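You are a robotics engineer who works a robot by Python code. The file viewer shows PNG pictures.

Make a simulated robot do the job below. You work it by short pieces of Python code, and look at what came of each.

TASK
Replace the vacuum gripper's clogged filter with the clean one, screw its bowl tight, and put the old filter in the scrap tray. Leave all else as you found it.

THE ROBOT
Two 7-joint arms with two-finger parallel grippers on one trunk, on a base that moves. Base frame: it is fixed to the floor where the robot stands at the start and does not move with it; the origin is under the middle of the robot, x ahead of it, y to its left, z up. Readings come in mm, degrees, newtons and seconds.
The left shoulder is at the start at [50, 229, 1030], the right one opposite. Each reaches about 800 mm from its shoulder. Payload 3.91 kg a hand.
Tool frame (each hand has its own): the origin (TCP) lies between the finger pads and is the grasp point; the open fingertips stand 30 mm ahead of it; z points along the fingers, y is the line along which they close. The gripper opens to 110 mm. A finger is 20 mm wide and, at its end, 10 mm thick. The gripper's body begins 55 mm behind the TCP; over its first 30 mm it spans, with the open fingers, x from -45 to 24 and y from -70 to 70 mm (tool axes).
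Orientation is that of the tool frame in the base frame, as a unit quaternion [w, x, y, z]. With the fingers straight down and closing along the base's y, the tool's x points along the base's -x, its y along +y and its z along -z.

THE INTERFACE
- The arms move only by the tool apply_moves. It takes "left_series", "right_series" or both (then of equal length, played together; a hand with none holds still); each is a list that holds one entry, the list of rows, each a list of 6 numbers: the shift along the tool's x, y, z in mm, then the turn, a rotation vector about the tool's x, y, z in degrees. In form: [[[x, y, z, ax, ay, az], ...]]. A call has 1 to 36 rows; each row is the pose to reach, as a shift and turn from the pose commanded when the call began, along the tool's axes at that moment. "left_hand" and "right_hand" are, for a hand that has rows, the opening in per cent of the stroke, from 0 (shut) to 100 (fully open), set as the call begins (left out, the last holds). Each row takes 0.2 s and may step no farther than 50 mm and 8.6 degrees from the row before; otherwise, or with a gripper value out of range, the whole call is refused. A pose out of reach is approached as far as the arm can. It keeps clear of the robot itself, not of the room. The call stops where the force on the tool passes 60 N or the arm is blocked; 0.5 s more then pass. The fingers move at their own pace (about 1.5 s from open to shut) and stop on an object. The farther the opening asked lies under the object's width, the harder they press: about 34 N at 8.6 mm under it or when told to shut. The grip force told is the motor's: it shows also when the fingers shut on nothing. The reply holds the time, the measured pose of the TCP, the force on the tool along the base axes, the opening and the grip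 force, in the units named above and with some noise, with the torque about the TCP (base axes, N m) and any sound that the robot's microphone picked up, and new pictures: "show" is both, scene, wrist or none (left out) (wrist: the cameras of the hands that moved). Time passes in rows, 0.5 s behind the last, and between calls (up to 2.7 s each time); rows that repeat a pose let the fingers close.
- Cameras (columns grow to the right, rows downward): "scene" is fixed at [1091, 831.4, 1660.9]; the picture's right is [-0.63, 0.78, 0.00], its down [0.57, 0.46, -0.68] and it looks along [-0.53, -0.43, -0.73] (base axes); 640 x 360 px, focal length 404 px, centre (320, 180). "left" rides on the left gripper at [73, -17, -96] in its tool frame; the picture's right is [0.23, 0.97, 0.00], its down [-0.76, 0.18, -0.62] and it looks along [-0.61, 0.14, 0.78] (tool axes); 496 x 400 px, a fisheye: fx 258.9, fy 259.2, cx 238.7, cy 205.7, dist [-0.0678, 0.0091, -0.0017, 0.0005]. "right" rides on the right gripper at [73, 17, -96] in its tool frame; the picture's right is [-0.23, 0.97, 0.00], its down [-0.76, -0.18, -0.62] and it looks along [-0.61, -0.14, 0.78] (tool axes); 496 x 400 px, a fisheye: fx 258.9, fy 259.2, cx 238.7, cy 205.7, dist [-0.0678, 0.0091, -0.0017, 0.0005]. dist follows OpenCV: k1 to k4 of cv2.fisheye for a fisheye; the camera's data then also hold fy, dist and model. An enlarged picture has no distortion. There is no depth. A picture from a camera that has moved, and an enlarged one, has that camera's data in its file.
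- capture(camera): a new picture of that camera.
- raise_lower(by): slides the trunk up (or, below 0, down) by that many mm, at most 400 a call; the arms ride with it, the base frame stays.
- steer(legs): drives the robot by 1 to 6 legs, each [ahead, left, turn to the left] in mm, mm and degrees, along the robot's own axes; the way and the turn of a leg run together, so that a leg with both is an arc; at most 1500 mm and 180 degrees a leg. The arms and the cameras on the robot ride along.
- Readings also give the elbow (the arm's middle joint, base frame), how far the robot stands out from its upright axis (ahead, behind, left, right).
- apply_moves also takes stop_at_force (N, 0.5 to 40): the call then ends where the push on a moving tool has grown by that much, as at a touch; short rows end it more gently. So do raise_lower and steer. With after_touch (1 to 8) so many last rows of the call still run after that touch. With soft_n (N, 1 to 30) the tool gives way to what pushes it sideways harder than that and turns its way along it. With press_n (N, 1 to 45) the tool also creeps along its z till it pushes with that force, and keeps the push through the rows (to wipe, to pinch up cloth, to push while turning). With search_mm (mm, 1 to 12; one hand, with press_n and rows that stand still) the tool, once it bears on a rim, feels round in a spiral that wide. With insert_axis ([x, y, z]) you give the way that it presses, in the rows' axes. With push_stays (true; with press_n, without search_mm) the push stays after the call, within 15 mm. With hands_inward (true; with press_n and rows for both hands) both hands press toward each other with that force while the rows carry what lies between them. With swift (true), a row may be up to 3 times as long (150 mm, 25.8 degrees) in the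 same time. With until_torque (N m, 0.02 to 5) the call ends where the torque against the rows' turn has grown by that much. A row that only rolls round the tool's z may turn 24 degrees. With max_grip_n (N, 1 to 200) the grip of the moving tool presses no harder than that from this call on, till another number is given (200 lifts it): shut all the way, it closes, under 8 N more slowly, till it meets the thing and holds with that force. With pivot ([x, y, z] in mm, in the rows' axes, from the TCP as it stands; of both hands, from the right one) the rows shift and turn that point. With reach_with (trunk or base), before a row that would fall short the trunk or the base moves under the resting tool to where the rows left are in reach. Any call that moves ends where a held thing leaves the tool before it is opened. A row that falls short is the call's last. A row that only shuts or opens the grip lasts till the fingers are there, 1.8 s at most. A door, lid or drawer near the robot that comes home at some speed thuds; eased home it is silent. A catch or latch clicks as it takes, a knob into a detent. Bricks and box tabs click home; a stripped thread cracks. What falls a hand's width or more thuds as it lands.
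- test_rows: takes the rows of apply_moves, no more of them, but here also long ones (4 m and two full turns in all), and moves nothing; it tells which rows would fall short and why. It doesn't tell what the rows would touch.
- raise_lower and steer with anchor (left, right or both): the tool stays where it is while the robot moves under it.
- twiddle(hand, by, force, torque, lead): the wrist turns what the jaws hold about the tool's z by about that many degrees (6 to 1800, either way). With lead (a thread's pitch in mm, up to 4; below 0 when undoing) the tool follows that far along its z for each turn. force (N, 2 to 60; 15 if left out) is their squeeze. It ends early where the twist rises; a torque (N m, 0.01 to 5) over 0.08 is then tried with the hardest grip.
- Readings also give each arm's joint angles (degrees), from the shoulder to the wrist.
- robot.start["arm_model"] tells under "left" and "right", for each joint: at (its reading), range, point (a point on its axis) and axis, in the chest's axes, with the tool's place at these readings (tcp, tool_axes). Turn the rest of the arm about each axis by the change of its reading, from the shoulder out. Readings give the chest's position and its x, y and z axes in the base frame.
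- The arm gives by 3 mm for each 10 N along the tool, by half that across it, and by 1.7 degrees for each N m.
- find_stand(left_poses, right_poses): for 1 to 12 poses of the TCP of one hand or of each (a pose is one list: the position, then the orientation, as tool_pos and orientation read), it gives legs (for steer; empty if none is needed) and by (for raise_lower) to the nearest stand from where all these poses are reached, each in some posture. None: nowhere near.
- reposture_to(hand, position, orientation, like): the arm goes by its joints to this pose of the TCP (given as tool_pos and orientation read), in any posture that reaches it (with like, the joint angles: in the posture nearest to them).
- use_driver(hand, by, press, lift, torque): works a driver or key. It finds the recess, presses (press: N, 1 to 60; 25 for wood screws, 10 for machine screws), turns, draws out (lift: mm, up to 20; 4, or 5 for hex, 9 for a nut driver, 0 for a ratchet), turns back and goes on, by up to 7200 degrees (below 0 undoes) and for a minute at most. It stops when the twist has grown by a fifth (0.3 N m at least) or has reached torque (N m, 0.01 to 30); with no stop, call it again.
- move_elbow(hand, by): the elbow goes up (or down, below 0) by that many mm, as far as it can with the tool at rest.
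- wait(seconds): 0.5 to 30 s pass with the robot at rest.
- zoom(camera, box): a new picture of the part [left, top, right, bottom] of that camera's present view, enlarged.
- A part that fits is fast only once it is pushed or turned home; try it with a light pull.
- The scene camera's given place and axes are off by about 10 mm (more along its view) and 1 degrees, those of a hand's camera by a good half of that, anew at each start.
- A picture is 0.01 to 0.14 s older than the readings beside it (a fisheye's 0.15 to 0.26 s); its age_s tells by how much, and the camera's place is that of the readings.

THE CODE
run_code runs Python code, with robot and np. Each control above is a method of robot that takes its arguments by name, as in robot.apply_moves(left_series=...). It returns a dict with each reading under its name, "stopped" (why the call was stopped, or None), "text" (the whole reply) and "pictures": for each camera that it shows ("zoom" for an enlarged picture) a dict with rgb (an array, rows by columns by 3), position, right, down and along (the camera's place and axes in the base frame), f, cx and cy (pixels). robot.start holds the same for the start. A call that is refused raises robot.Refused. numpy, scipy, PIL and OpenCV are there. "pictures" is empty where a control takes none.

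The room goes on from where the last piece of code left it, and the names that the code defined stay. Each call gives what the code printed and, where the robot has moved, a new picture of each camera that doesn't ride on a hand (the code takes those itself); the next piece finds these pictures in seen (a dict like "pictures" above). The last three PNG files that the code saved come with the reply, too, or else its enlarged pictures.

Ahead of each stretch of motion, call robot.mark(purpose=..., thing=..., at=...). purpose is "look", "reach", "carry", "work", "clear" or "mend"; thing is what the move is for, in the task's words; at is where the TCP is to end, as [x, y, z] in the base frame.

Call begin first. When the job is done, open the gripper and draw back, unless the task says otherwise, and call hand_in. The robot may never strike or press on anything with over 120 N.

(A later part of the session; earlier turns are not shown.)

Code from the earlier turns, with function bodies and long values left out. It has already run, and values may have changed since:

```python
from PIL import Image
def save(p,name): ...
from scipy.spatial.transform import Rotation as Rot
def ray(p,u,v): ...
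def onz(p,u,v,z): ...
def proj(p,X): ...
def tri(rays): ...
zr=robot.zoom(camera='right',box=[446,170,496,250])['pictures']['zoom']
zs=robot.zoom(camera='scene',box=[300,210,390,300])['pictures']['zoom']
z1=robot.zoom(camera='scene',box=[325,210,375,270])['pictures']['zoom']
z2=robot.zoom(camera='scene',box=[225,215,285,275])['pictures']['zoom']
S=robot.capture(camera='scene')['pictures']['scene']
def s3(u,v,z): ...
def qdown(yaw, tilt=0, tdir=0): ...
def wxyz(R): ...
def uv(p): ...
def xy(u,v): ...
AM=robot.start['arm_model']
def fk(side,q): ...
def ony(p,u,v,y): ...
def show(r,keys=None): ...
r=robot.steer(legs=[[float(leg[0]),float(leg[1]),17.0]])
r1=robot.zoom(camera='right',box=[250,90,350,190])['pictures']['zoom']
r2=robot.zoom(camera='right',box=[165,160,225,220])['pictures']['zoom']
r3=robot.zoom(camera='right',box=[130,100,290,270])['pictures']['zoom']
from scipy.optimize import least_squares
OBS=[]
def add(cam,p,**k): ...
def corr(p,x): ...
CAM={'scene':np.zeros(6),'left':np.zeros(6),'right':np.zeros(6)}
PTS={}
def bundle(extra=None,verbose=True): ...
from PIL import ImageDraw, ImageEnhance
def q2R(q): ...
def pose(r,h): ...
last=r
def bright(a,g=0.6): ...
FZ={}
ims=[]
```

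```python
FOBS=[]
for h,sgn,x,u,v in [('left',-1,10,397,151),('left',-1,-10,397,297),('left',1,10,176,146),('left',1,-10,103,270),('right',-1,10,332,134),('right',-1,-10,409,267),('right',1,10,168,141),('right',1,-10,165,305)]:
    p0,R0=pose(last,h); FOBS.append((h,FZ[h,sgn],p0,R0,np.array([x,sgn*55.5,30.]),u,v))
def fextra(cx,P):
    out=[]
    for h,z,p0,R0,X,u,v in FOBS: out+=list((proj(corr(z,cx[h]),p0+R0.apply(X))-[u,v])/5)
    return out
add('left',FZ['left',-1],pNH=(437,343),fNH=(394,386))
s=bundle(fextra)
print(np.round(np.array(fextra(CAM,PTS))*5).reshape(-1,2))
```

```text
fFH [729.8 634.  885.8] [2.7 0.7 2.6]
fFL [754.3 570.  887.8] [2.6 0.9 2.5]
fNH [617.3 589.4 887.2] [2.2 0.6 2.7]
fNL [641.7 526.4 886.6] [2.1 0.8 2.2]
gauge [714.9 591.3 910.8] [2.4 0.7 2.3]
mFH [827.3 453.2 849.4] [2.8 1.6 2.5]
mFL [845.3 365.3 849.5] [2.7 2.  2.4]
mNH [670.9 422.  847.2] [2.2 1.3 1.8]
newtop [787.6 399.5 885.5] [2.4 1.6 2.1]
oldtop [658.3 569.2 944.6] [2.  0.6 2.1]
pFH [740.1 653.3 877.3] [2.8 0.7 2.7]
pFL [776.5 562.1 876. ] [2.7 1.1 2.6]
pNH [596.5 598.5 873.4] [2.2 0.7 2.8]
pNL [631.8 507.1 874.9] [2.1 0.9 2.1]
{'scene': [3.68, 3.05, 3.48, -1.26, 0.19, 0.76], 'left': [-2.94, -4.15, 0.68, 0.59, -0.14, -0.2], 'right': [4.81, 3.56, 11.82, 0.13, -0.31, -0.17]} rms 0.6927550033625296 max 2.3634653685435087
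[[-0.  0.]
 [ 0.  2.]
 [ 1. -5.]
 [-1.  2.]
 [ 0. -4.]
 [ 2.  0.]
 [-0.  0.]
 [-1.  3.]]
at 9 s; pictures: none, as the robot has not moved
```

```python
from scipy.spatial.transform import Slerp
from scipy.interpolate import CubicSpline, PchipInterpolator
CMD={h:pose(last,h) for h in ('left','right')}
def rows_of(h,poses):
    p0,R0=CMD[h]
    return [[float(x) for x in np.r_[R0.inv().apply(p-p0),np.degrees((R0.inv()*R).as_rotvec())]] for p,R in poses]
def path(h,wps,n=None,vmax=38,wmax=7.0):
    # smooth way through waypoints [(pos,rot)], eased at both ends
    P=[CMD[h][0]]+[np.array(w[0],float) for w in wps]; Rs=[CMD[h][1]]+[w[1] for w in wps]
    seg=[max(np.linalg.norm(P[i+1]-P[i])/vmax,np.degrees((Rs[i].inv()*Rs[i+1]).magnitude())/wmax,1e-3) for i in range(len(P)-1)]
    t=np.r_[0,np.cumsum(seg)]
    if n is None: n=max(2,int(np.ceil(t[-1]*1.3))+1)
    x=np.arange(0,n+1)/n; vel=np.minimum(1,np.minimum((x[:-1]+.5/n)/.22,(1-x[:-1]-.5/n)/.28)); s=np.cumsum(vel)/vel.sum()*t[-1]; s=np.clip(s,0,t[-1])
    f=PchipInterpolator(t,np.array(P)); sl=Slerp(t,Rot.concatenate(Rs))
    return [(f(a),sl(a)) for a in s]
def brief(r,hs=('left','right')):
    for h in hs: print(h,'pos',r[h+'_tool_pos'],'q',r[h+'_orientation'],'F',r[h+'_wrist_force'],'M',r[h+'_moment'],'w',r[h+'_width'],'g',r[h+'_grip_force'],'j',r[h+'_joint angles'])
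    print('t',r['time_s'],'stopped',r['stopped'])
    known=('time_s','left_','right_','trunk travel','robot x','stands out','chest ')
    for l in r['text'].split('\n'):
        if not l.startswith(known): print('  >',l)
def go(left=None,right=None,**kw):
    global last
    a={}
    if left and right:
        n=max(len(left),len(right)); left=left+[left[-1]]*(n-len(left)); right=right+[right[-1]]*(n-len(right))
    if left: a['left_series']=[rows_of('left',left)]
    if right: a['right_series']=[rows_of('right',right)]
    r=robot.apply_moves(**a,**kw); last=r
    for h,ps in (('left',left),('right',right)):
        if ps: CMD[h]=ps[-1] if not r['stopped'] and 'press_n' not in kw and 'soft_n' not in kw else pose(r,h)
    brief(r,[h for h,ps in (('left',left),('right',right)) if ps]); return r
def test(left=None,right=None):
    a={}
    if left: a['left_series']=[rows_of('left',left)]
    if right: a['right_series']=[rows_of('right',right)]
    print(robot.test_rows(**a)['text'])
B=np.array([658.,569.])
lp=path('left',[([590,590,1075],qdown(5)),([658,569,950],qdown(5))]); test(left=lp)
rp=path('right',[([650,335,1090],qdown(21))]); test(right=rp)
rp=path('right',[([658,569,1020],qdown(35)),([658,569,945],qdown(35))]); test(right=rp)
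rp=path('right',[([788,400,960],qdown(21)),([788,400,890],qdown(21))]); test(right=rp)
for tl in (15,25,35):
    rp=path('right',[([890,442,900],qdown(21,tl,21))]); test(right=rp)
# tray corners with the corrected cameras
Sc=corr(S,CAM['scene']); r3c=corr(r3,CAM['right'])
for a,b in (((680,817),(243,358)),((777,872),(348,355))): print(tri([ray(Sc,a[0]/3-1/3,a[1]/3-1/3),ray(r3c,*b)]))
print([onz(Sc,p[0]/3-1/3,p[1]/3-1/3,875) for p in [(680,815),(778,868),(668,1018),(565,950)]])
```

```text
left hand would fall short: row 12, 13, 14, 15, 16, 17, 18 (row 12: joint 1, 2 at its end (1 is at the shoulder); short by 7.0 mm and 0.0 degrees; another posture of the arm reaches the last pose; with reach_with the robot looks for a place from which the rows are in reach)
every row is in reach
every row is in reach
every row is in reach
right hand would fall short: row 14, 15, 16 (row 14: the arm is stretched; short by 11.0 mm and 0.0 degrees; no clear posture reaches the last pose from here; it does with the base 100.0 mm ahead and 0.0 to the left; it does with the tool turned by [27.0, -12.0, 5.0] degrees about the base axes; with reach_with the robot looks for a place from which the rows are in reach)
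every row is in reach
every row is in reach
(array([875.1, 403.9, 866.4]), [3.1996118514479677, 3.1996118514481227])
(array([863.8, 489.3, 869.5]), [1.81412024516893, 1.8141202451686593])
[array([876.9, 403.9, 875. ]), array([863.3, 488.3, 875. ]), array([981.8, 505.1, 875. ]), array([993.3, 417.6, 875. ])]
at 9 s; pictures: scene
```

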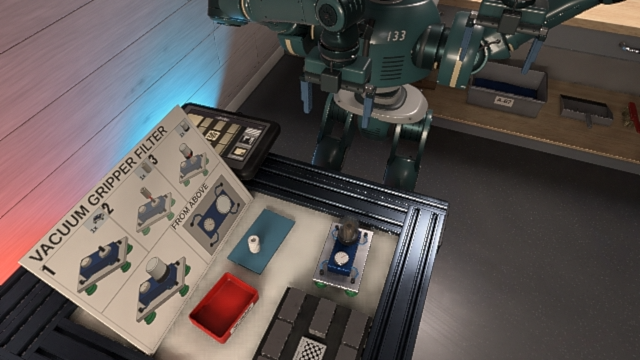

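```python
def chest(r=None):
    r=r or last; return np.array(r['chest position']), np.array(r['chest axes']).T
def ik(side,p,R,q0,w=0.02):
    cp,cR=chest(); pt=cR.T@(np.array(p)-cp); Rt=cR.T@R.as_matrix(); rg=np.array(AM[side]['range'])
    def f(q):
        a,b,_=fk(side,q); return np.r_[a-pt,np.degrees(Rot.from_matrix(Rt.T@b).as_rotvec())*3,w*(q-q0)]
    s=least_squares(f,np.clip(q0,rg[:,0]+.1,rg[:,1]-.1),bounds=(rg[:,0],rg[:,1]))
    return s.x,np.linalg.norm(s.fun[:6]),cp+cR@fk(side,s.x)[2][3]
rng=np.random.default_rng(0); rg=np.array(AM['left']['range'])
for P in ([590,590,1075],[658,569,950]):
    sol=[]
    for i in range(60):
        q,e,el=ik('left',P,qdown(5),rng.uniform(rg[:,0],rg[:,1]))
        if e<1: sol.append((el[2],q,el))
    print(P)
    for z,q,el in sorted(sol,key=lambda a:a[0]): print(np.round(q),np.round(el))
```

```text
[590, 590, 1075]
[  90.   31.  -65.   95.  -87.  115. -127.] [ 395.  780. 1137.]
[  90.   31.  -65.   95.  -87.  115. -127.] [ 395.  780. 1137.]
[  90.   31.  -65.   95.   93. -115.   53.] [ 394.  780. 1137.]
[  90.   31.  -65.   95.   93. -115.   53.] [ 394.  780. 1137.]
[  90.   31.  -65.   95.   93. -115.   53.] [ 394.  780. 1137.]
[  90.   31.  -65.   95.   93. -115.   53.] [ 394.  780. 1138.]
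[  90.   31.  -65.   95.   93. -115.   53.] [ 394.  780. 1138.]
[  90.   31.  -65.   95.   93. -115.   53.] [ 394.  780. 1138.]
[  94.   33.  -71.   95.  -84.  111. -127.] [ 389.  784. 1155.]
[  95.   33.  -71.   95.  -84.  111. -127.] [ 388.  785. 1156.]
[ 101.   34.  -79.   95.  101. -106.   52.] [ 380.  788. 1181.]
[ 104.   34.  -84.   95.  -77.  103. -128.] [ 375.  788. 1194.]
[108.  35. -90.  95. 106. -99.  51.] [ 370.  788. 1212.]
[109.  35. -91.  95. 107. -99.  51.] [ 369.  788. 1214.]
[ 112.   35.  -94.   95.  -71.   96. -130.] [ 365.  786. 1225.]
[ 113.   34.  -96.   95.  -71.   95. -131.] [ 364.  785. 1230.]
[ 116.   34. -100.   95.  112.  -93.   48.] [ 360.  782. 1243.]
[ 118.   34. -103.   95.  -67.   91. -132.] [ 357.  780. 1251.]
[-61. 146.  75.  95. 114. -90.  47.] [ 356.  779. 1255.]
[ -58.  147.   72.   95.  -64.   89. -133.] [ 353.  776. 1264.]
[ -58.  147.   72.   95.  -64.   88. -133.] [ 353.  776. 1264.]
[-58. 147.  72.  95. 116. -88.  47.] [ 353.  776. 1264.]
[-58. 147.  72.  95. 116. -88.  47.] [ 353.  776. 1264.]
[ 134.   28. -125.   95.  128.  -78.   40.] [ 338.  747. 1315.]
[ 142.   21. -138.   95.  -41.   71. -147.] [ 329.  712. 1350.]
[658, 569, 950]
[  67.   17.  -52.   82. -119.  115. -140.] [ 422.  713. 1022.]
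[  67.   17.  -52.   82.   61. -115.   40.] [ 422.  713. 1022.]
[  67.   17.  -52.   82.   61. -115.   40.] [ 422.  713. 1022.]
[  67.   17.  -52.   82.   61. -115.   40.] [ 422.  713. 1022.]
[  67.   17.  -52.   82.   61. -115.   40.] [ 422.  713. 1022.]
[  67.   17.  -52.   82.   61. -115.   40.] [ 422.  713. 1022.]
[  67.   17.  -52.   82.   61. -115.   40.] [ 422.  713. 1022.]
[  67.   17.  -52.   82.   61. -115.   40.] [ 422.  713. 1022.]
[  67.   17.  -52.   82.   61. -115.   40.] [ 422.  713. 1022.]
[  74.   21.  -63.   82. -109.  108. -137.] [ 421.  733. 1055.]
[ 85.  24. -80.  82.  84. -97.  46.] [ 420.  749. 1104.]
[ 91.  25. -90.  82.  91. -91.  46.] [ 419.  751. 1135.]
[  98.   24. -100.   82.  -81.   84. -134.] [ 418.  748. 1166.]
[ 102.   23. -105.   82.  -78.   81. -135.] [ 418.  745. 1182.]
[ 104.   23. -109.   82.  -75.   79. -136.] [ 417.  742. 1192.]
[ 104.   23. -109.   82.  105.  -79.   44.] [ 417.  741. 1193.]
[ 110.   20. -119.   82.  -67.   73. -138.] [ 417.  729. 1221.]
[ 112.   19. -122.   82.  116.  -71.   41.] [ 417.  723. 1232.]
[ 113.   19. -123.   82.  -63.   70. -139.] [ 416.  722. 1234.]
[ 113.   18. -124.   82.  -63.   70. -139.] [ 416.  720. 1236.]
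[ 122.   11. -139.   82.  -47.   61. -146.] [ 416.  685. 1275.]
[ 126.    6. -147.   82.  -37.   56. -152.] [ 415.  658. 1294.]
[ 126.    6. -147.   82.  -37.   56. -152.] [ 415.  658. 1294.]
[ 126.    6. -147.   82.  -37.   56. -152.] [ 415.  658. 1294.]
[ 126.    6. -147.   82.  -37.   56. -152.] [ 415.  659. 1294.]
at 9 s; pictures: none, as the robot has not moved
```

```python
q0=np.array(last['left_joint angles']); q1=np.array([109,35,-91,95,-74,99,-129.]); cp,cR=chest()
for t in np.linspace(0,1,6):
    p,Rm,_=fk('left',q0+(q1-q0)*t); print(cp+cR@p,(cR@Rm)[:,2])
robot.mark(purpose='reach',thing='the vacuum gripper (ready place beside it, making room for the left hand)',at=[655,345,1075])
r=go(right=path('right',[([655,345,1075],qdown(25))]),right_hand=50)
robot.mark(purpose='reach',thing="the vacuum gripper's bowl",at=[658,569,945])
r=robot.reposture_to(hand='left',position=[600,590,1070],orientation=wxyz(qdown(5)),like=[109,35,-91,95,-74,99,-129]); last=r; brief(r)
CMD['left']=(np.array([600,590,1070.]),qdown(5))
L=robot.capture(camera='left')['pictures']['left']; R=robot.capture(camera='right')['pictures']['right']
Image.fromarray(np.hstack([L['rgb'],R['rgb']])).save('c.png')
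def zoomat(h,X,half,name=None,g=0.7):
    p=robot.capture(camera=h)['pictures'][h]; u,v=proj(corr(p,CAM[h]),X); H,W=p['rgb'].shape[:2]
    box=[int(max(0,u-half)),int(max(0,v-half)),int(min(W,u+half)),int(min(H,v+half))]
    z=robot.zoom(camera=h,box=box)['pictures']['zoom']
    if name: Image.fromarray(bright(z['rgb'],g)).save(name)
    return z
l1=zoomat('left',[675,575,910],65,'a.png'); r4=zoomat('right',[675,575,910],60,'b.png')
```

```text
[ 313.5  659.1 1232.4] [-0. -0. -1.]
[ 329.8  734.7 1206.4] [ 0.2 -0.3 -0.9]
[ 385.6  759.6 1153.9] [ 0.2 -0.5 -0.8]
[ 467.9  721.5 1110.6] [ 0.1 -0.5 -0.8]
[ 539.6  648.3 1085.4] [-0.  -0.4 -0.9]
[ 589.5  594.4 1073.2] [-0.  0. -1.]
right pos [654.4, 342.3, 1075.0] q [0.0, -0.218, 0.976, -0.001] F [0.3, -0.5, 0.2] M [0.0, 0.02, 0.01] w 54.6 g 0.0 j [109.6, 31.7, -90.9, 94.9, -72.6, 97.9, -125.0]
t 11.2 stopped None
  > right joints allow a turn about the tool's z of: [320.0, -50.0]
  > stops so far: 1
left pos [599.8, 590.6, 1069.3] q [-0.002, -0.045, 0.999, -0.001] F [0.0, 0.3, 0.1] M [-0.01, -0.02, -0.02] w 110.0 g 0.0 j [105.9, 33.3, -87.7, 92.4, -75.9, 100.4, -130.1]
right pos [654.5, 342.3, 1075.2] q [0.0, -0.216, 0.976, -0.001] F [-0.2, 0.4, -0.4] M [-0.02, 0.0, -0.01] w 54.6 g 0.0 j [109.3, 31.7, -90.7, 95.0, -72.8, 98.0, -124.9]
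t 19.6 stopped None
  > stops so far: 1
at 20 s; pictures: scene, c.png, a.png, b.png
```

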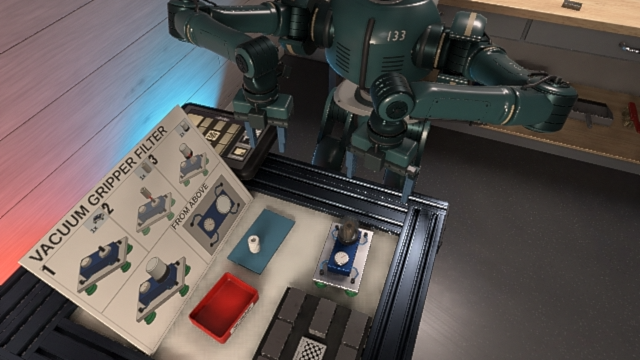

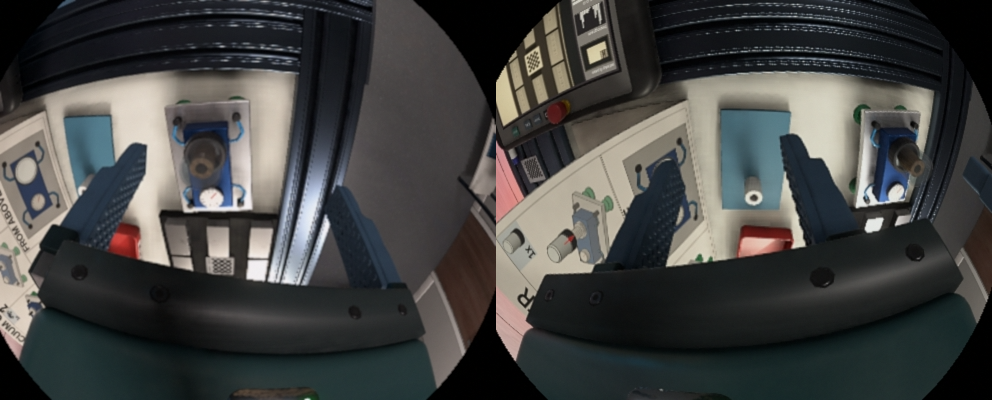

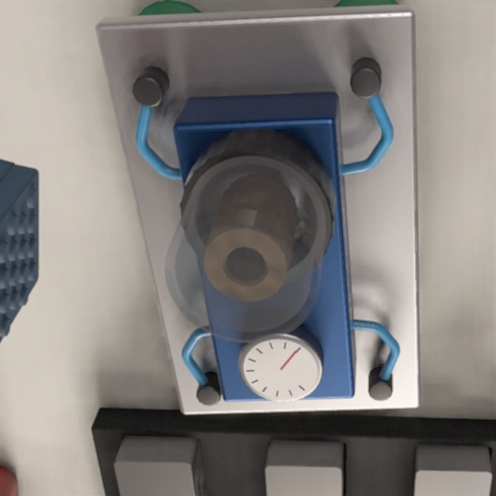

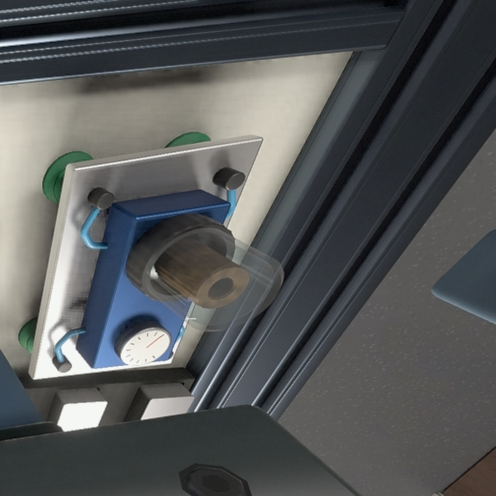

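```python
add('left',l1,pNL=(99,28),pNH=(412,14),pFH=(417,406),pFL=(184,412),oldtop=(245,265),gauge=(281,369),fNL=(148,91),fNH=(367,83),fFH=(380,391),fFL=(208,395),bNL=(176,126),bNH=(334,121),bFH=(353,397))
add('right',r4,pNL=(77,168),pNH=(262,139),pFL=(35,378),oldtop=(221,288),gauge=(146,346),fNL=(103,201),fNH=(234,181),fFL=(65,366),bNL=(135,218),bNH=(228,204))
add('right',r1,bNL=(145,225),bNH=(282,181),bFH=(318,434))
s=bundle(fextra)
def circ(c,rad,z,n=48): return [np.array([c[0]+rad*np.cos(a),c[1]+rad*np.sin(a),z]) for a in np.linspace(0,2*np.pi,n)]
def overlay(p,cam,curves,scale=2,g=0.7,crop=None):
    im=Image.fromarray(bright(p['rgb'],g)); im=im.resize((im.width*scale,im.height*scale),Image.LANCZOS); d=ImageDraw.Draw(im); pc=corr(p,CAM[cam])
    for cv,col in curves:
        pts=[tuple((proj(pc,X)+.5)*scale) for X in cv]
        for q in pts: d.ellipse([q[0]-1,q[1]-1,q[0]+1,q[1]+1],fill=col)
    return im.crop(crop) if crop else im
l2=zoomat('left',[658,569,930],32); r5=zoomat('right',[658,569,930],32)
c=PTS['oldtop']; zb_=PTS['bNL'][2]
cv=[(circ(c,12,c[2]),'red'),(circ(c,22,c[2]+10),'yellow'),(circ(c,25,zb_+16),'lime'),(circ(c,25,zb_+2),'cyan')]
overlay(l2,'left',cv).save('a.png'); overlay(r5,'right',cv).save('b.png')
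r6=zoomat('right',PTS['newtop']-[0,0,15],30,'c.png')
```

```text
bFH [722.4 620.4 902.3] [1.6 0.8 2.5]
bNH [625.2 583.1 900.1] [0.5 0.5 1. ]
bNL [642.1 538.2 901.3] [0.6 0.4 1. ]
fFH [727.3 633.2 886.7] [0.7 0.5 1.1]
fFL [751.2 569.3 887.6] [0.6 0.5 1. ]
fNH [615.2 589.8 886.7] [0.5 0.5 1. ]
fNL [639.4 526.1 886.8] [0.5 0.4 0.9]
gauge [712.3 590.8 911. ] [0.6 0.4 0.9]
mFH [824.  453.  849.2] [0.9 0.6 1.4]
mFL [841.9 365.4 849.4] [1.  0.8 1.5]
mNH [668.  421.9 847.2] [0.7 0.6 1. ]
newtop [784.5 399.5 885.6] [0.9 0.6 1.3]
oldtop [655.8 568.6 945.3] [0.5 0.4 0.8]
pFH [737.1 652.5 877.4] [0.7 0.5 1.1]
pFL [773.1 561.6 875.6] [0.7 0.5 1. ]
pNH [594.1 598.1 874.9] [0.5 0.5 1. ]
pNL [629.1 506.7 875.4] [0.5 0.4 0.9]
{'scene': [3.86, 0.95, 7.65, -1.31, 0.27, 0.74], 'left': [-2.79, -3.24, 2.1, 0.81, -0.06, -0.32], 'right': [4.55, 4.14, 10.99, 0.5, -0.29, -0.23]} rms 0.9429220242065732 max 4.536984120209411
at 20 s; pictures: a.png, b.png, c.png
```

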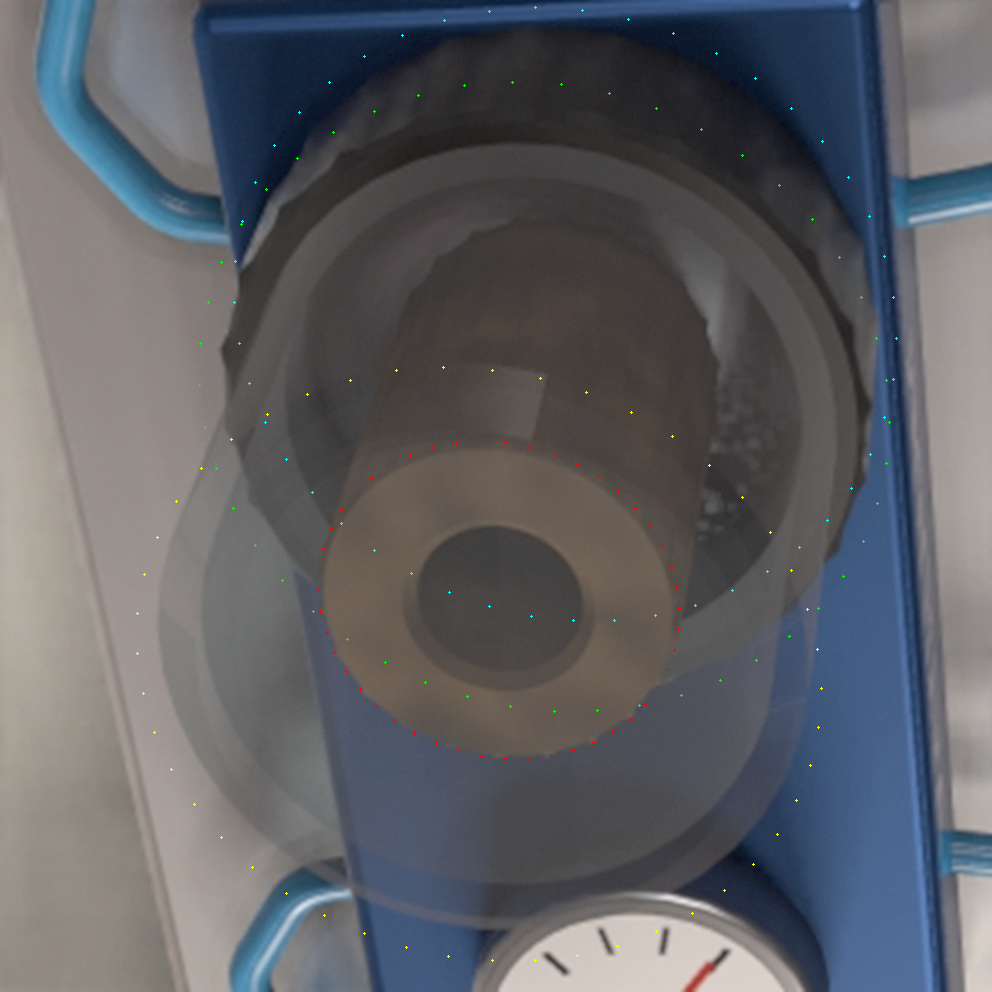

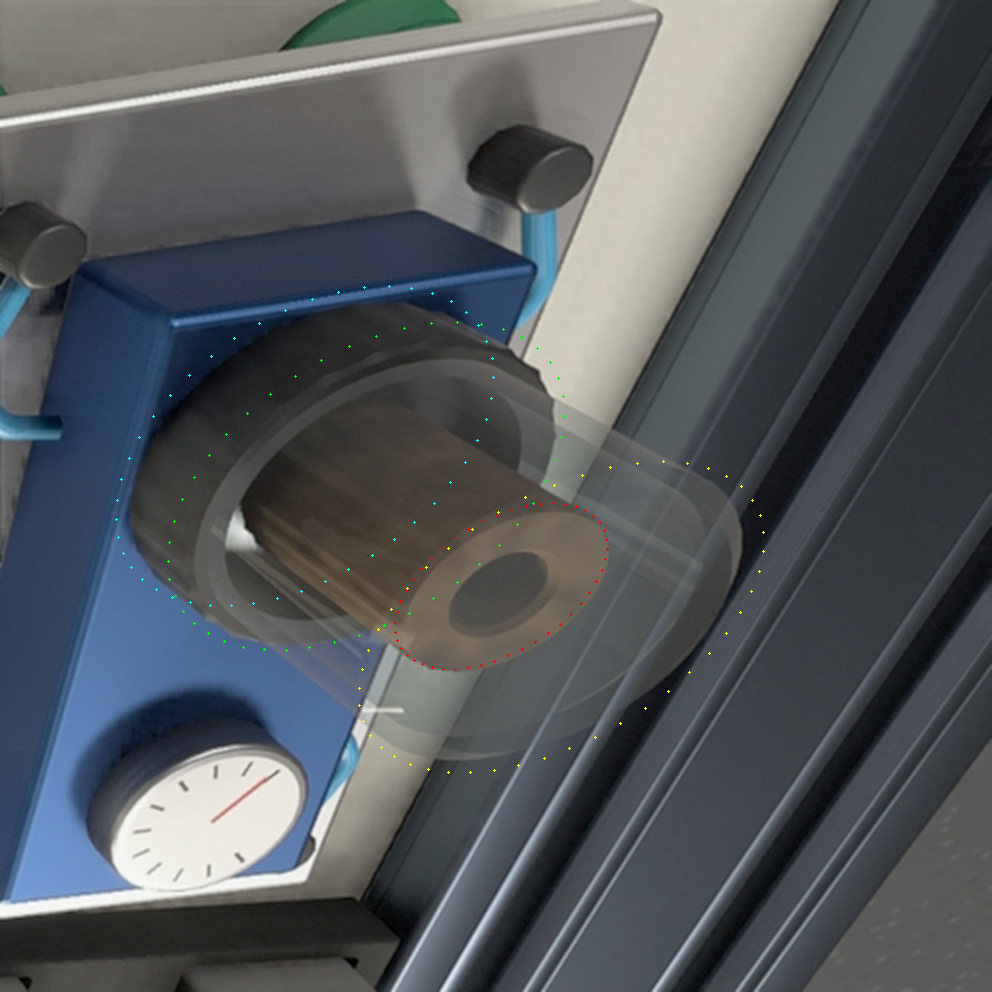

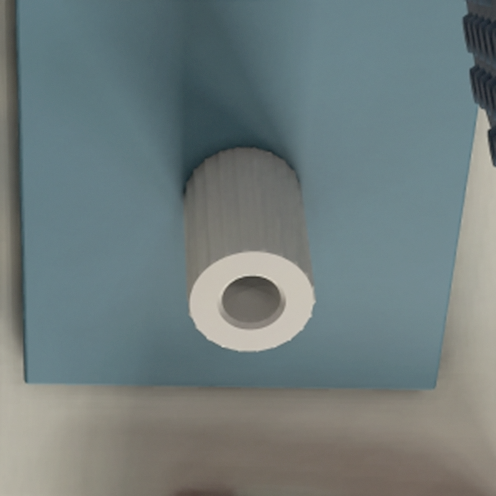

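```python
add('right',r6,newtop=(252,301),mFL=(25,381),mFH=(436,388))
s=bundle(fextra,verbose=False); print(PTS['oldtop'],PTS['newtop'])
B=PTS['oldtop'][:2].copy()
robot.mark(purpose='reach',thing="the vacuum gripper's bowl",at=[B[0],B[1],950])
lp=path('left',[([B[0]-3,B[1]+1,1010],qdown(0)),([B[0],B[1],985],qdown(0)),([B[0],B[1],950],qdown(0))],vmax=24)
r=go(left=lp,left_hand=58)
L=robot.capture(camera='left')['pictures']['left']; R=robot.capture(camera='right')['pictures']['right']
Image.fromarray(np.hstack([L['rgb'],R['rgb']])).save('c.png')
l3=zoomat('left',[B[0],B[1],930],80); r7=zoomat('right',[B[0],B[1],930],45)
c=PTS['oldtop']
cv=[(circ(c,12,c[2]),'red'),(circ(c,21,954),'yellow'),(circ(c,23.7,914),'lime')]
overlay(l3,'left',cv).save('a.png'); overlay(r7,'right',cv).save('b.png')
```

```text
{'scene': [3.59, 0.08, 6.31, -1.36, 0.27, 0.72], 'left': [-2.81, -3.22, 2.17, 0.8, -0.07, -0.32], 'right': [4.68, 3.99, 10.96, 0.45, -0.32, -0.23]} rms 0.9370071992240131 max 4.513792477059496
[655.9 568.6 945.3] [785.  399.3 885.4]
left pos [655.9, 568.9, 950.8] q [-0.001, 0.001, 1.0, 0.0] F [0.2, 0.2, -0.6] M [-0.01, 0.0, 0.02] w 63.6 g 0.0 j [94.7, 24.8, -94.5, 82.0, -85.3, 88.3, -139.0]
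t 21.9 stopped None
  > left joints allow a turn about the tool's z of: [30.0, -310.0]
  > stops so far: 1
at 22 s; pictures: scene, c.png, a.png, b.png
```

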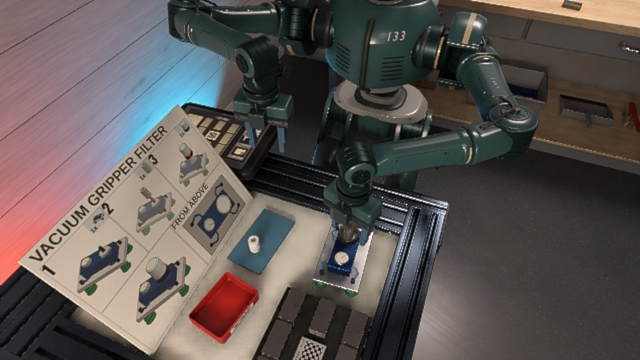

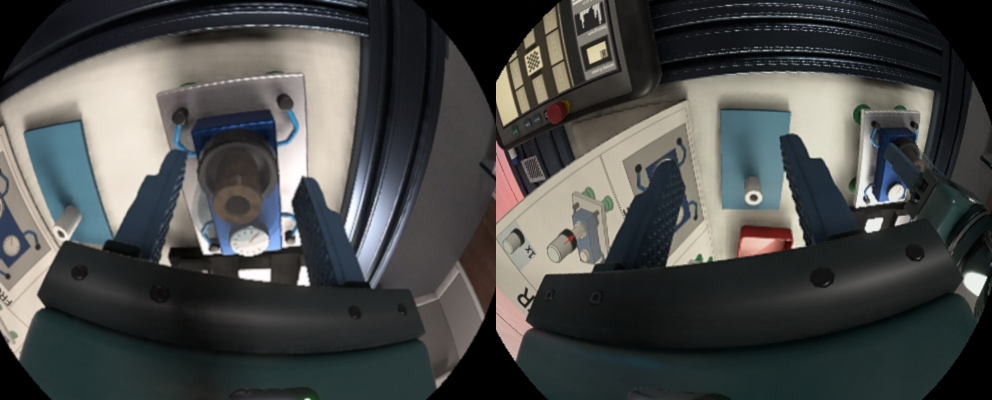

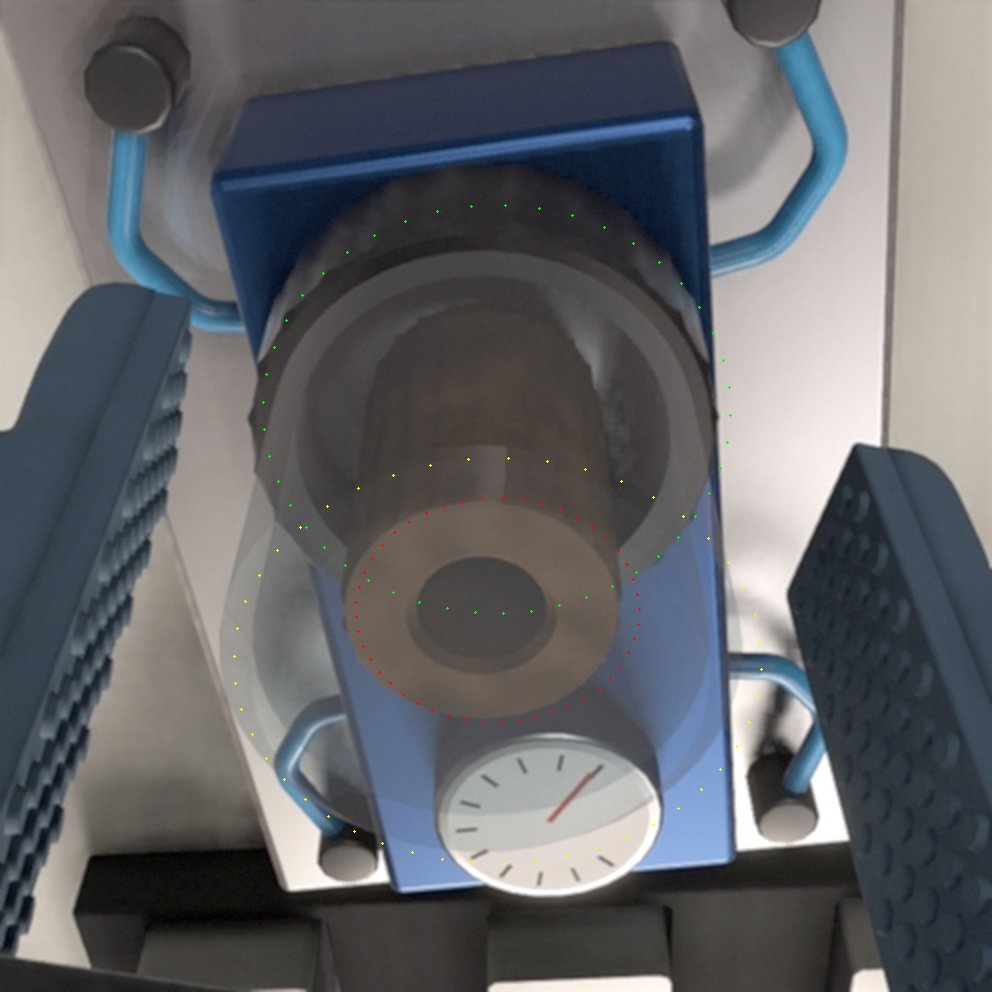

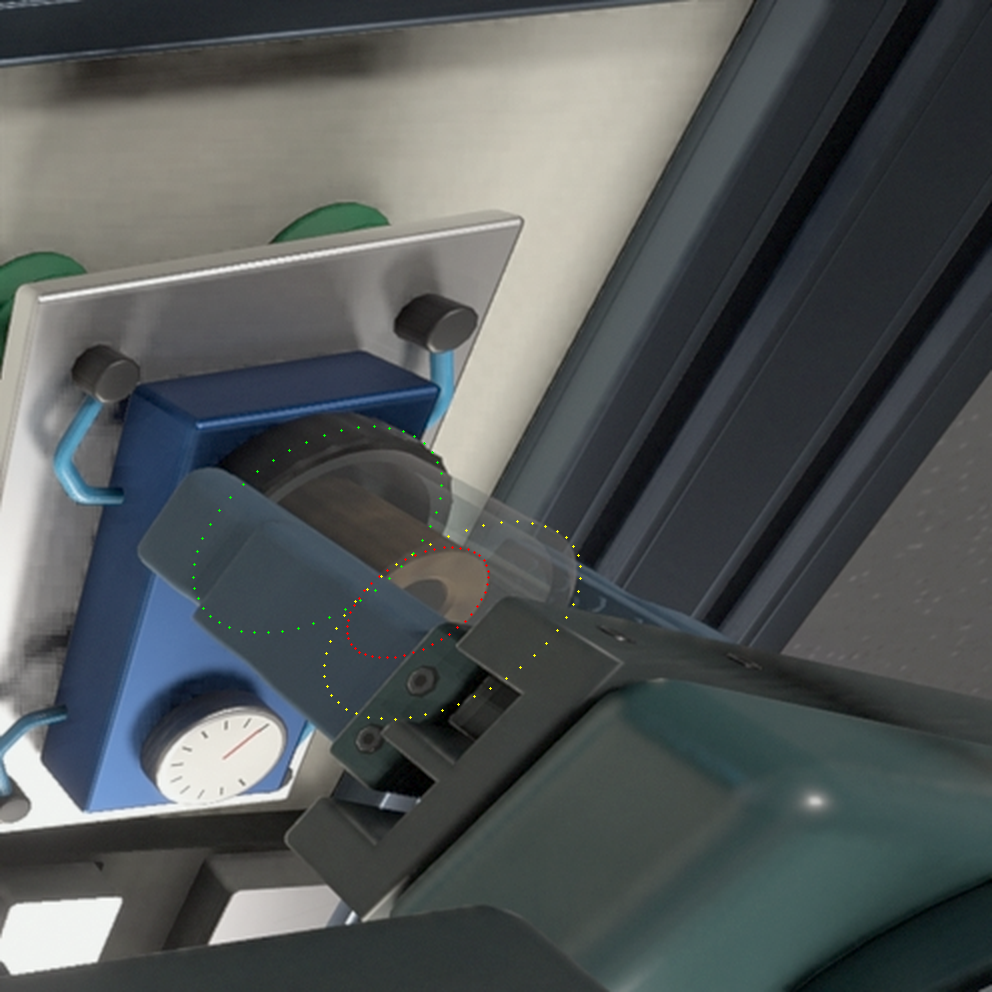

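```python
h2=lambda u,v:(u/2-.25,v/2-.25)
add('left',l3,oldtop=h2(481,608),gauge=h2(550,820),fNL=h2(129,89),fFH=h2(786,819),fFL=h2(348,860),bNL=h2(216,186),bNH=h2(698,123),bFH=h2(731,858),pFL=h2(287,886))
p0,R0=pose(last,'left')
for sgn,x,(u,v) in [(-1,10,h2(190,300)),(1,10,h2(859,446)),(1,-10,h2(790,596))]:
    FOBS.append(('left',l3,p0,R0,np.array([x,sgn*32.3,30.]),u,v))
s=bundle(fextra,verbose=False); print(PTS['oldtop'],PTS['newtop'],PTS['gauge'])
print(np.round(np.array(fextra(CAM,PTS))*5).reshape(-1,2))
l3c=corr(l3,CAM['left']); print('from close view',onz(l3c,*h2(481,608),PTS['oldtop'][2]))
```

```text
{'scene': [4.15, 3.28, 6.17, -1.11, 0.19, 0.85], 'left': [-1.4, -2.48, 1.59, 0.98, -0.45, -0.62], 'right': [4.12, 3.81, 10.27, 0.4, -0.42, -0.23]} rms 1.039331890085789 max 4.1303078882272075
[656.1 567.8 945. ] [784.9 398.  886.2] [712.7 589.7 910.9]
[[ -7. -11.]
 [ -6.  -7.]
 [ -1.  -8.]
 [ -3.   0.]
 [ 15.   1.]
 [ 14.   4.]
 [  3.   9.]
 [  2.   9.]
 [ -6.  -1.]
 [ -8.  -1.]
 [-10.   3.]]
from close view [655.9 567.8 945. ]
at 22 s; pictures: none, as the robot has not moved
```

```python
B=np.array([656.0,567.8]); ZG=950.5
robot.mark(purpose='work',thing="the bowl (grip and unscrew)",at=[B[0],B[1],ZG])
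P=np.array([B[0],B[1],ZG])
r=go(left=[(P,qdown(0))]*5,left_hand=0)
r=go(left=[(P,qdown(a)) for a in (2,4,6,8,10,12)],until_torque=1.5)
r8=zoomat('right',[675,575,900],60); s8=zoomat('scene',[680,578,890],35)
def plate(): return [a+(b-a)*t for a,b in zip([PTS[k] for k in ('pNL','pNH','pFH','pFL')],[PTS[k] for k in ('pNH','pFH','pFL','pNL')]) for t in np.linspace(0,1,15)]
overlay(r8,'right',[(plate(),'red')]).save('a.png'); overlay(s8,'scene',[(plate(),'red')]).save('b.png')
l4=zoomat('left',[B[0],B[1],930],80,'c.png')
```

```text
left pos [655.5, 568.1, 950.1] q [0.003, -0.007, 1.0, -0.001] F [1.0, -1.9, 0.0] M [-0.04, -0.02, 0.33] w 45.2 g 33.7 j [94.8, 24.9, -94.5, 82.5, -85.6, 87.9, -137.6]
t 23.4 stopped None
  > left joints allow a turn about the tool's z of: [30.0, -310.0]
  > stops so far: 1
left pos [655.5, 568.5, 950.3] q [0.001, -0.102, 0.995, 0.0] F [0.2, 0.1, -0.1] M [0.05, -0.02, -0.2] w 44.5 g 32.4 j [94.8, 24.8, -94.5, 82.2, -85.4, 88.1, -126.8]
t 25.0 stopped None
  > left joints allow a turn about the tool's z of: [40.0, -300.0]
  > stops so far: 1
at 25 s; pictures: scene, a.png, b.png, c.png
```

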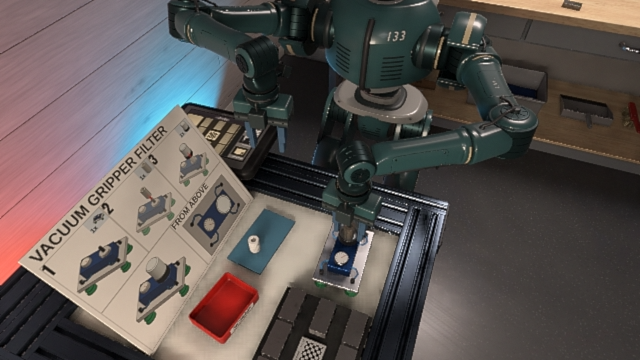

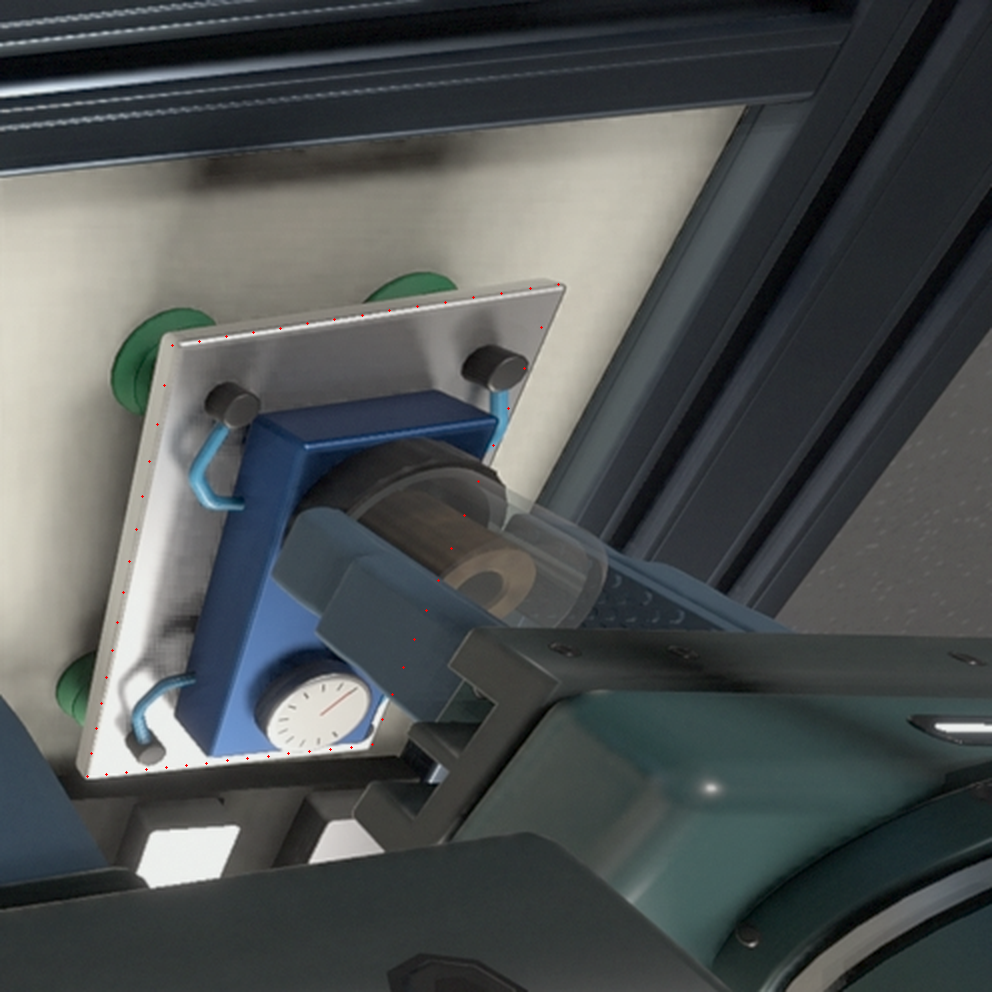

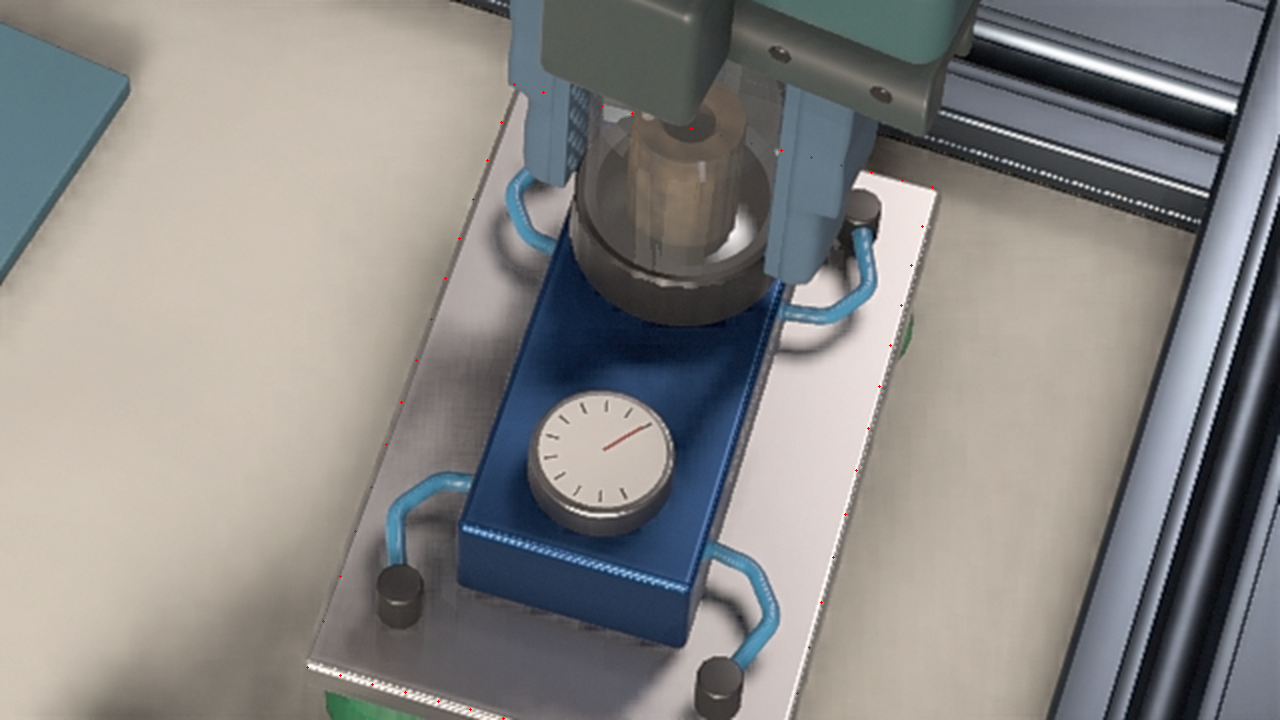

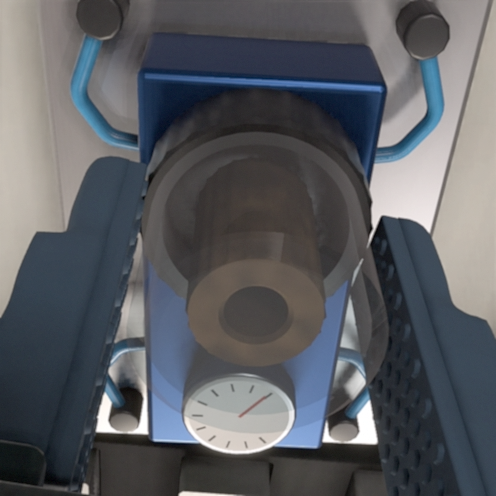

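```python
def crop2(p,box,sc=4,g=0.45): return np.array(Image.fromarray(bright(p['rgb'],g)).crop(box).resize(((box[2]-box[0])*sc,(box[3]-box[1])*sc),Image.LANCZOS))
Image.fromarray(np.vstack([crop2(l3,(100,70,390,270),3),crop2(l4,(110,80,400,280),3)])).save('a.png')
l5=zoomat('left',[B[0],B[1]-20,920],25,'b.png',0.5)
r9=zoomat('right',[B[0]-10,B[1]-10,918],20,'c.png',0.5)
```

```text
at 25 s; pictures: a.png, b.png, c.png
```

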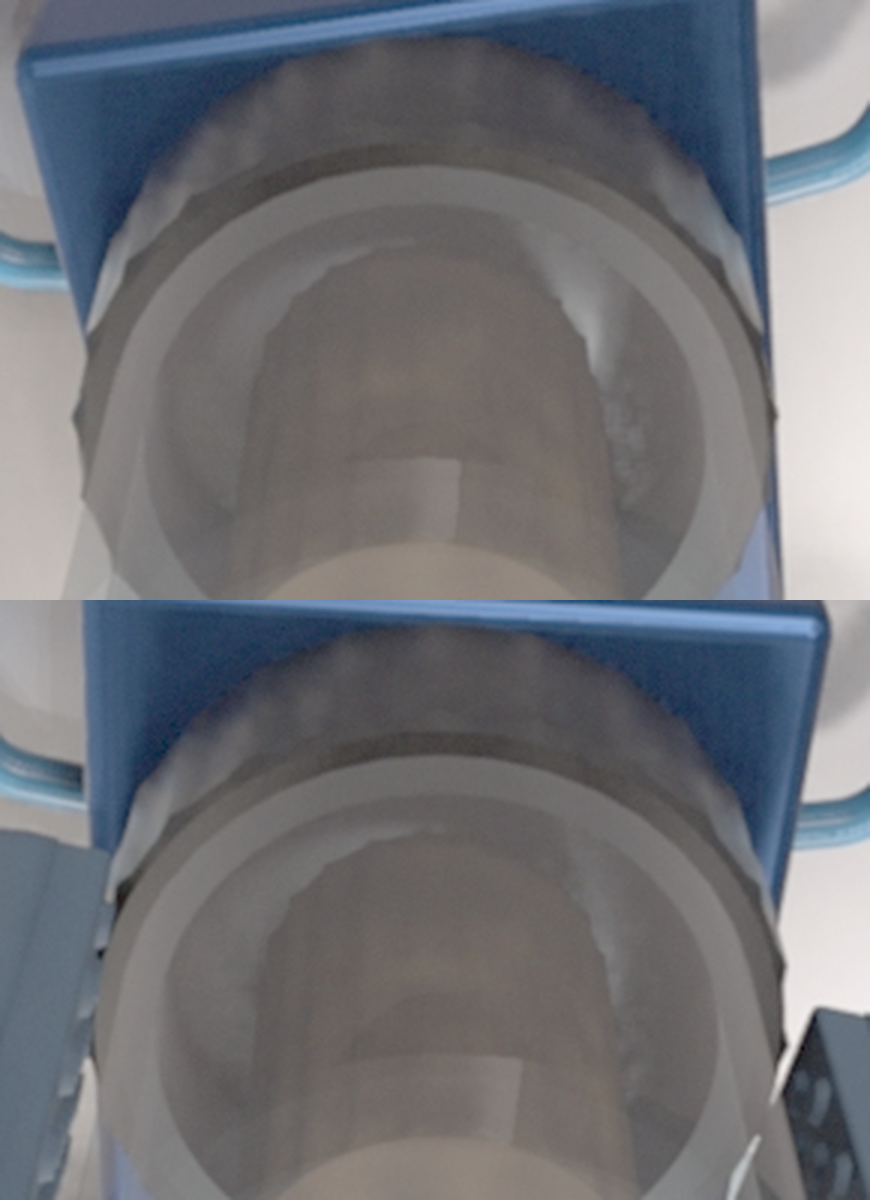

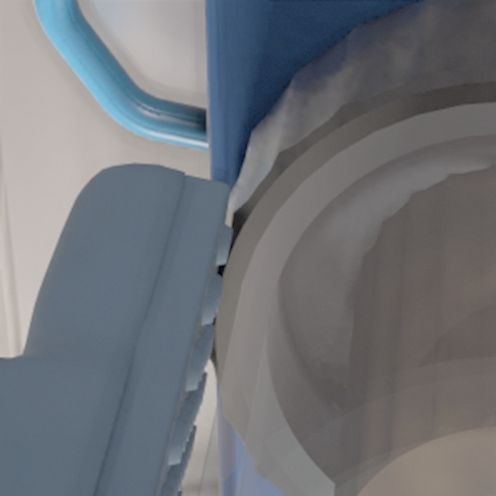

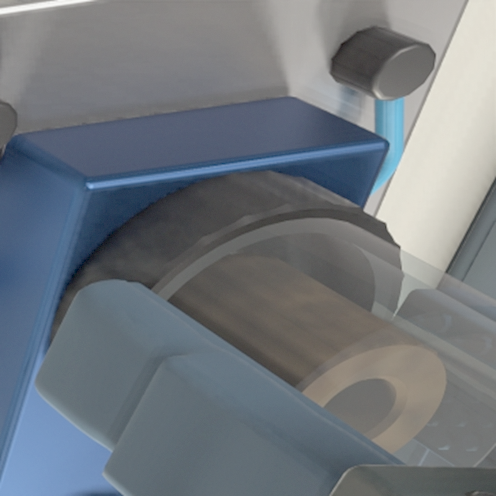

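```python
B=np.array([655.8,568.1])
def stroke(a0,a1,z0,z1,step=20):
    n=int(np.ceil(abs(a1-a0)/step))+2
    w=np.ones(n); w[0]=w[-1]=0.35; w[1]=w[-2]=0.75; s=np.cumsum(w)/w.sum()
    return [(np.array([B[0],B[1],z0+(z1-z0)*t]),qdown(a0+(a1-a0)*t)) for t in s]
robot.mark(purpose='work',thing="the bowl (unscrew)",at=[B[0],B[1],953])
ps=stroke(12,300,ZG,ZG+2.4); ps+= [ps[-1]]*2
r=go(left=ps,until_torque=1.2)
r8=zoomat('right',[675,575,900],60); s8=zoomat('scene',[670,574,900],30)
overlay(r8,'right',[(plate(),'red')]).save('a.png'); overlay(s8,'scene',[(plate(),'red')]).save('b.png')
l4=zoomat('left',[B[0],B[1],930],80,'c.png')
```

```text
left pos [655.5, 568.4, 952.6] q [-0.002, 0.501, 0.866, -0.002] F [-2.0, -0.9, -0.5] M [0.0, 0.08, -0.03] w 44.3 g 32.2 j [102.4, 23.4, -106.2, 82.0, -76.7, 80.9, 160.0]
t 28.8 stopped None
  > left joints allow a turn about the tool's z of: [330.0, -10.0]
  > stops so far: 1
at 29 s; pictures: scene, a.png, b.png, c.png
```

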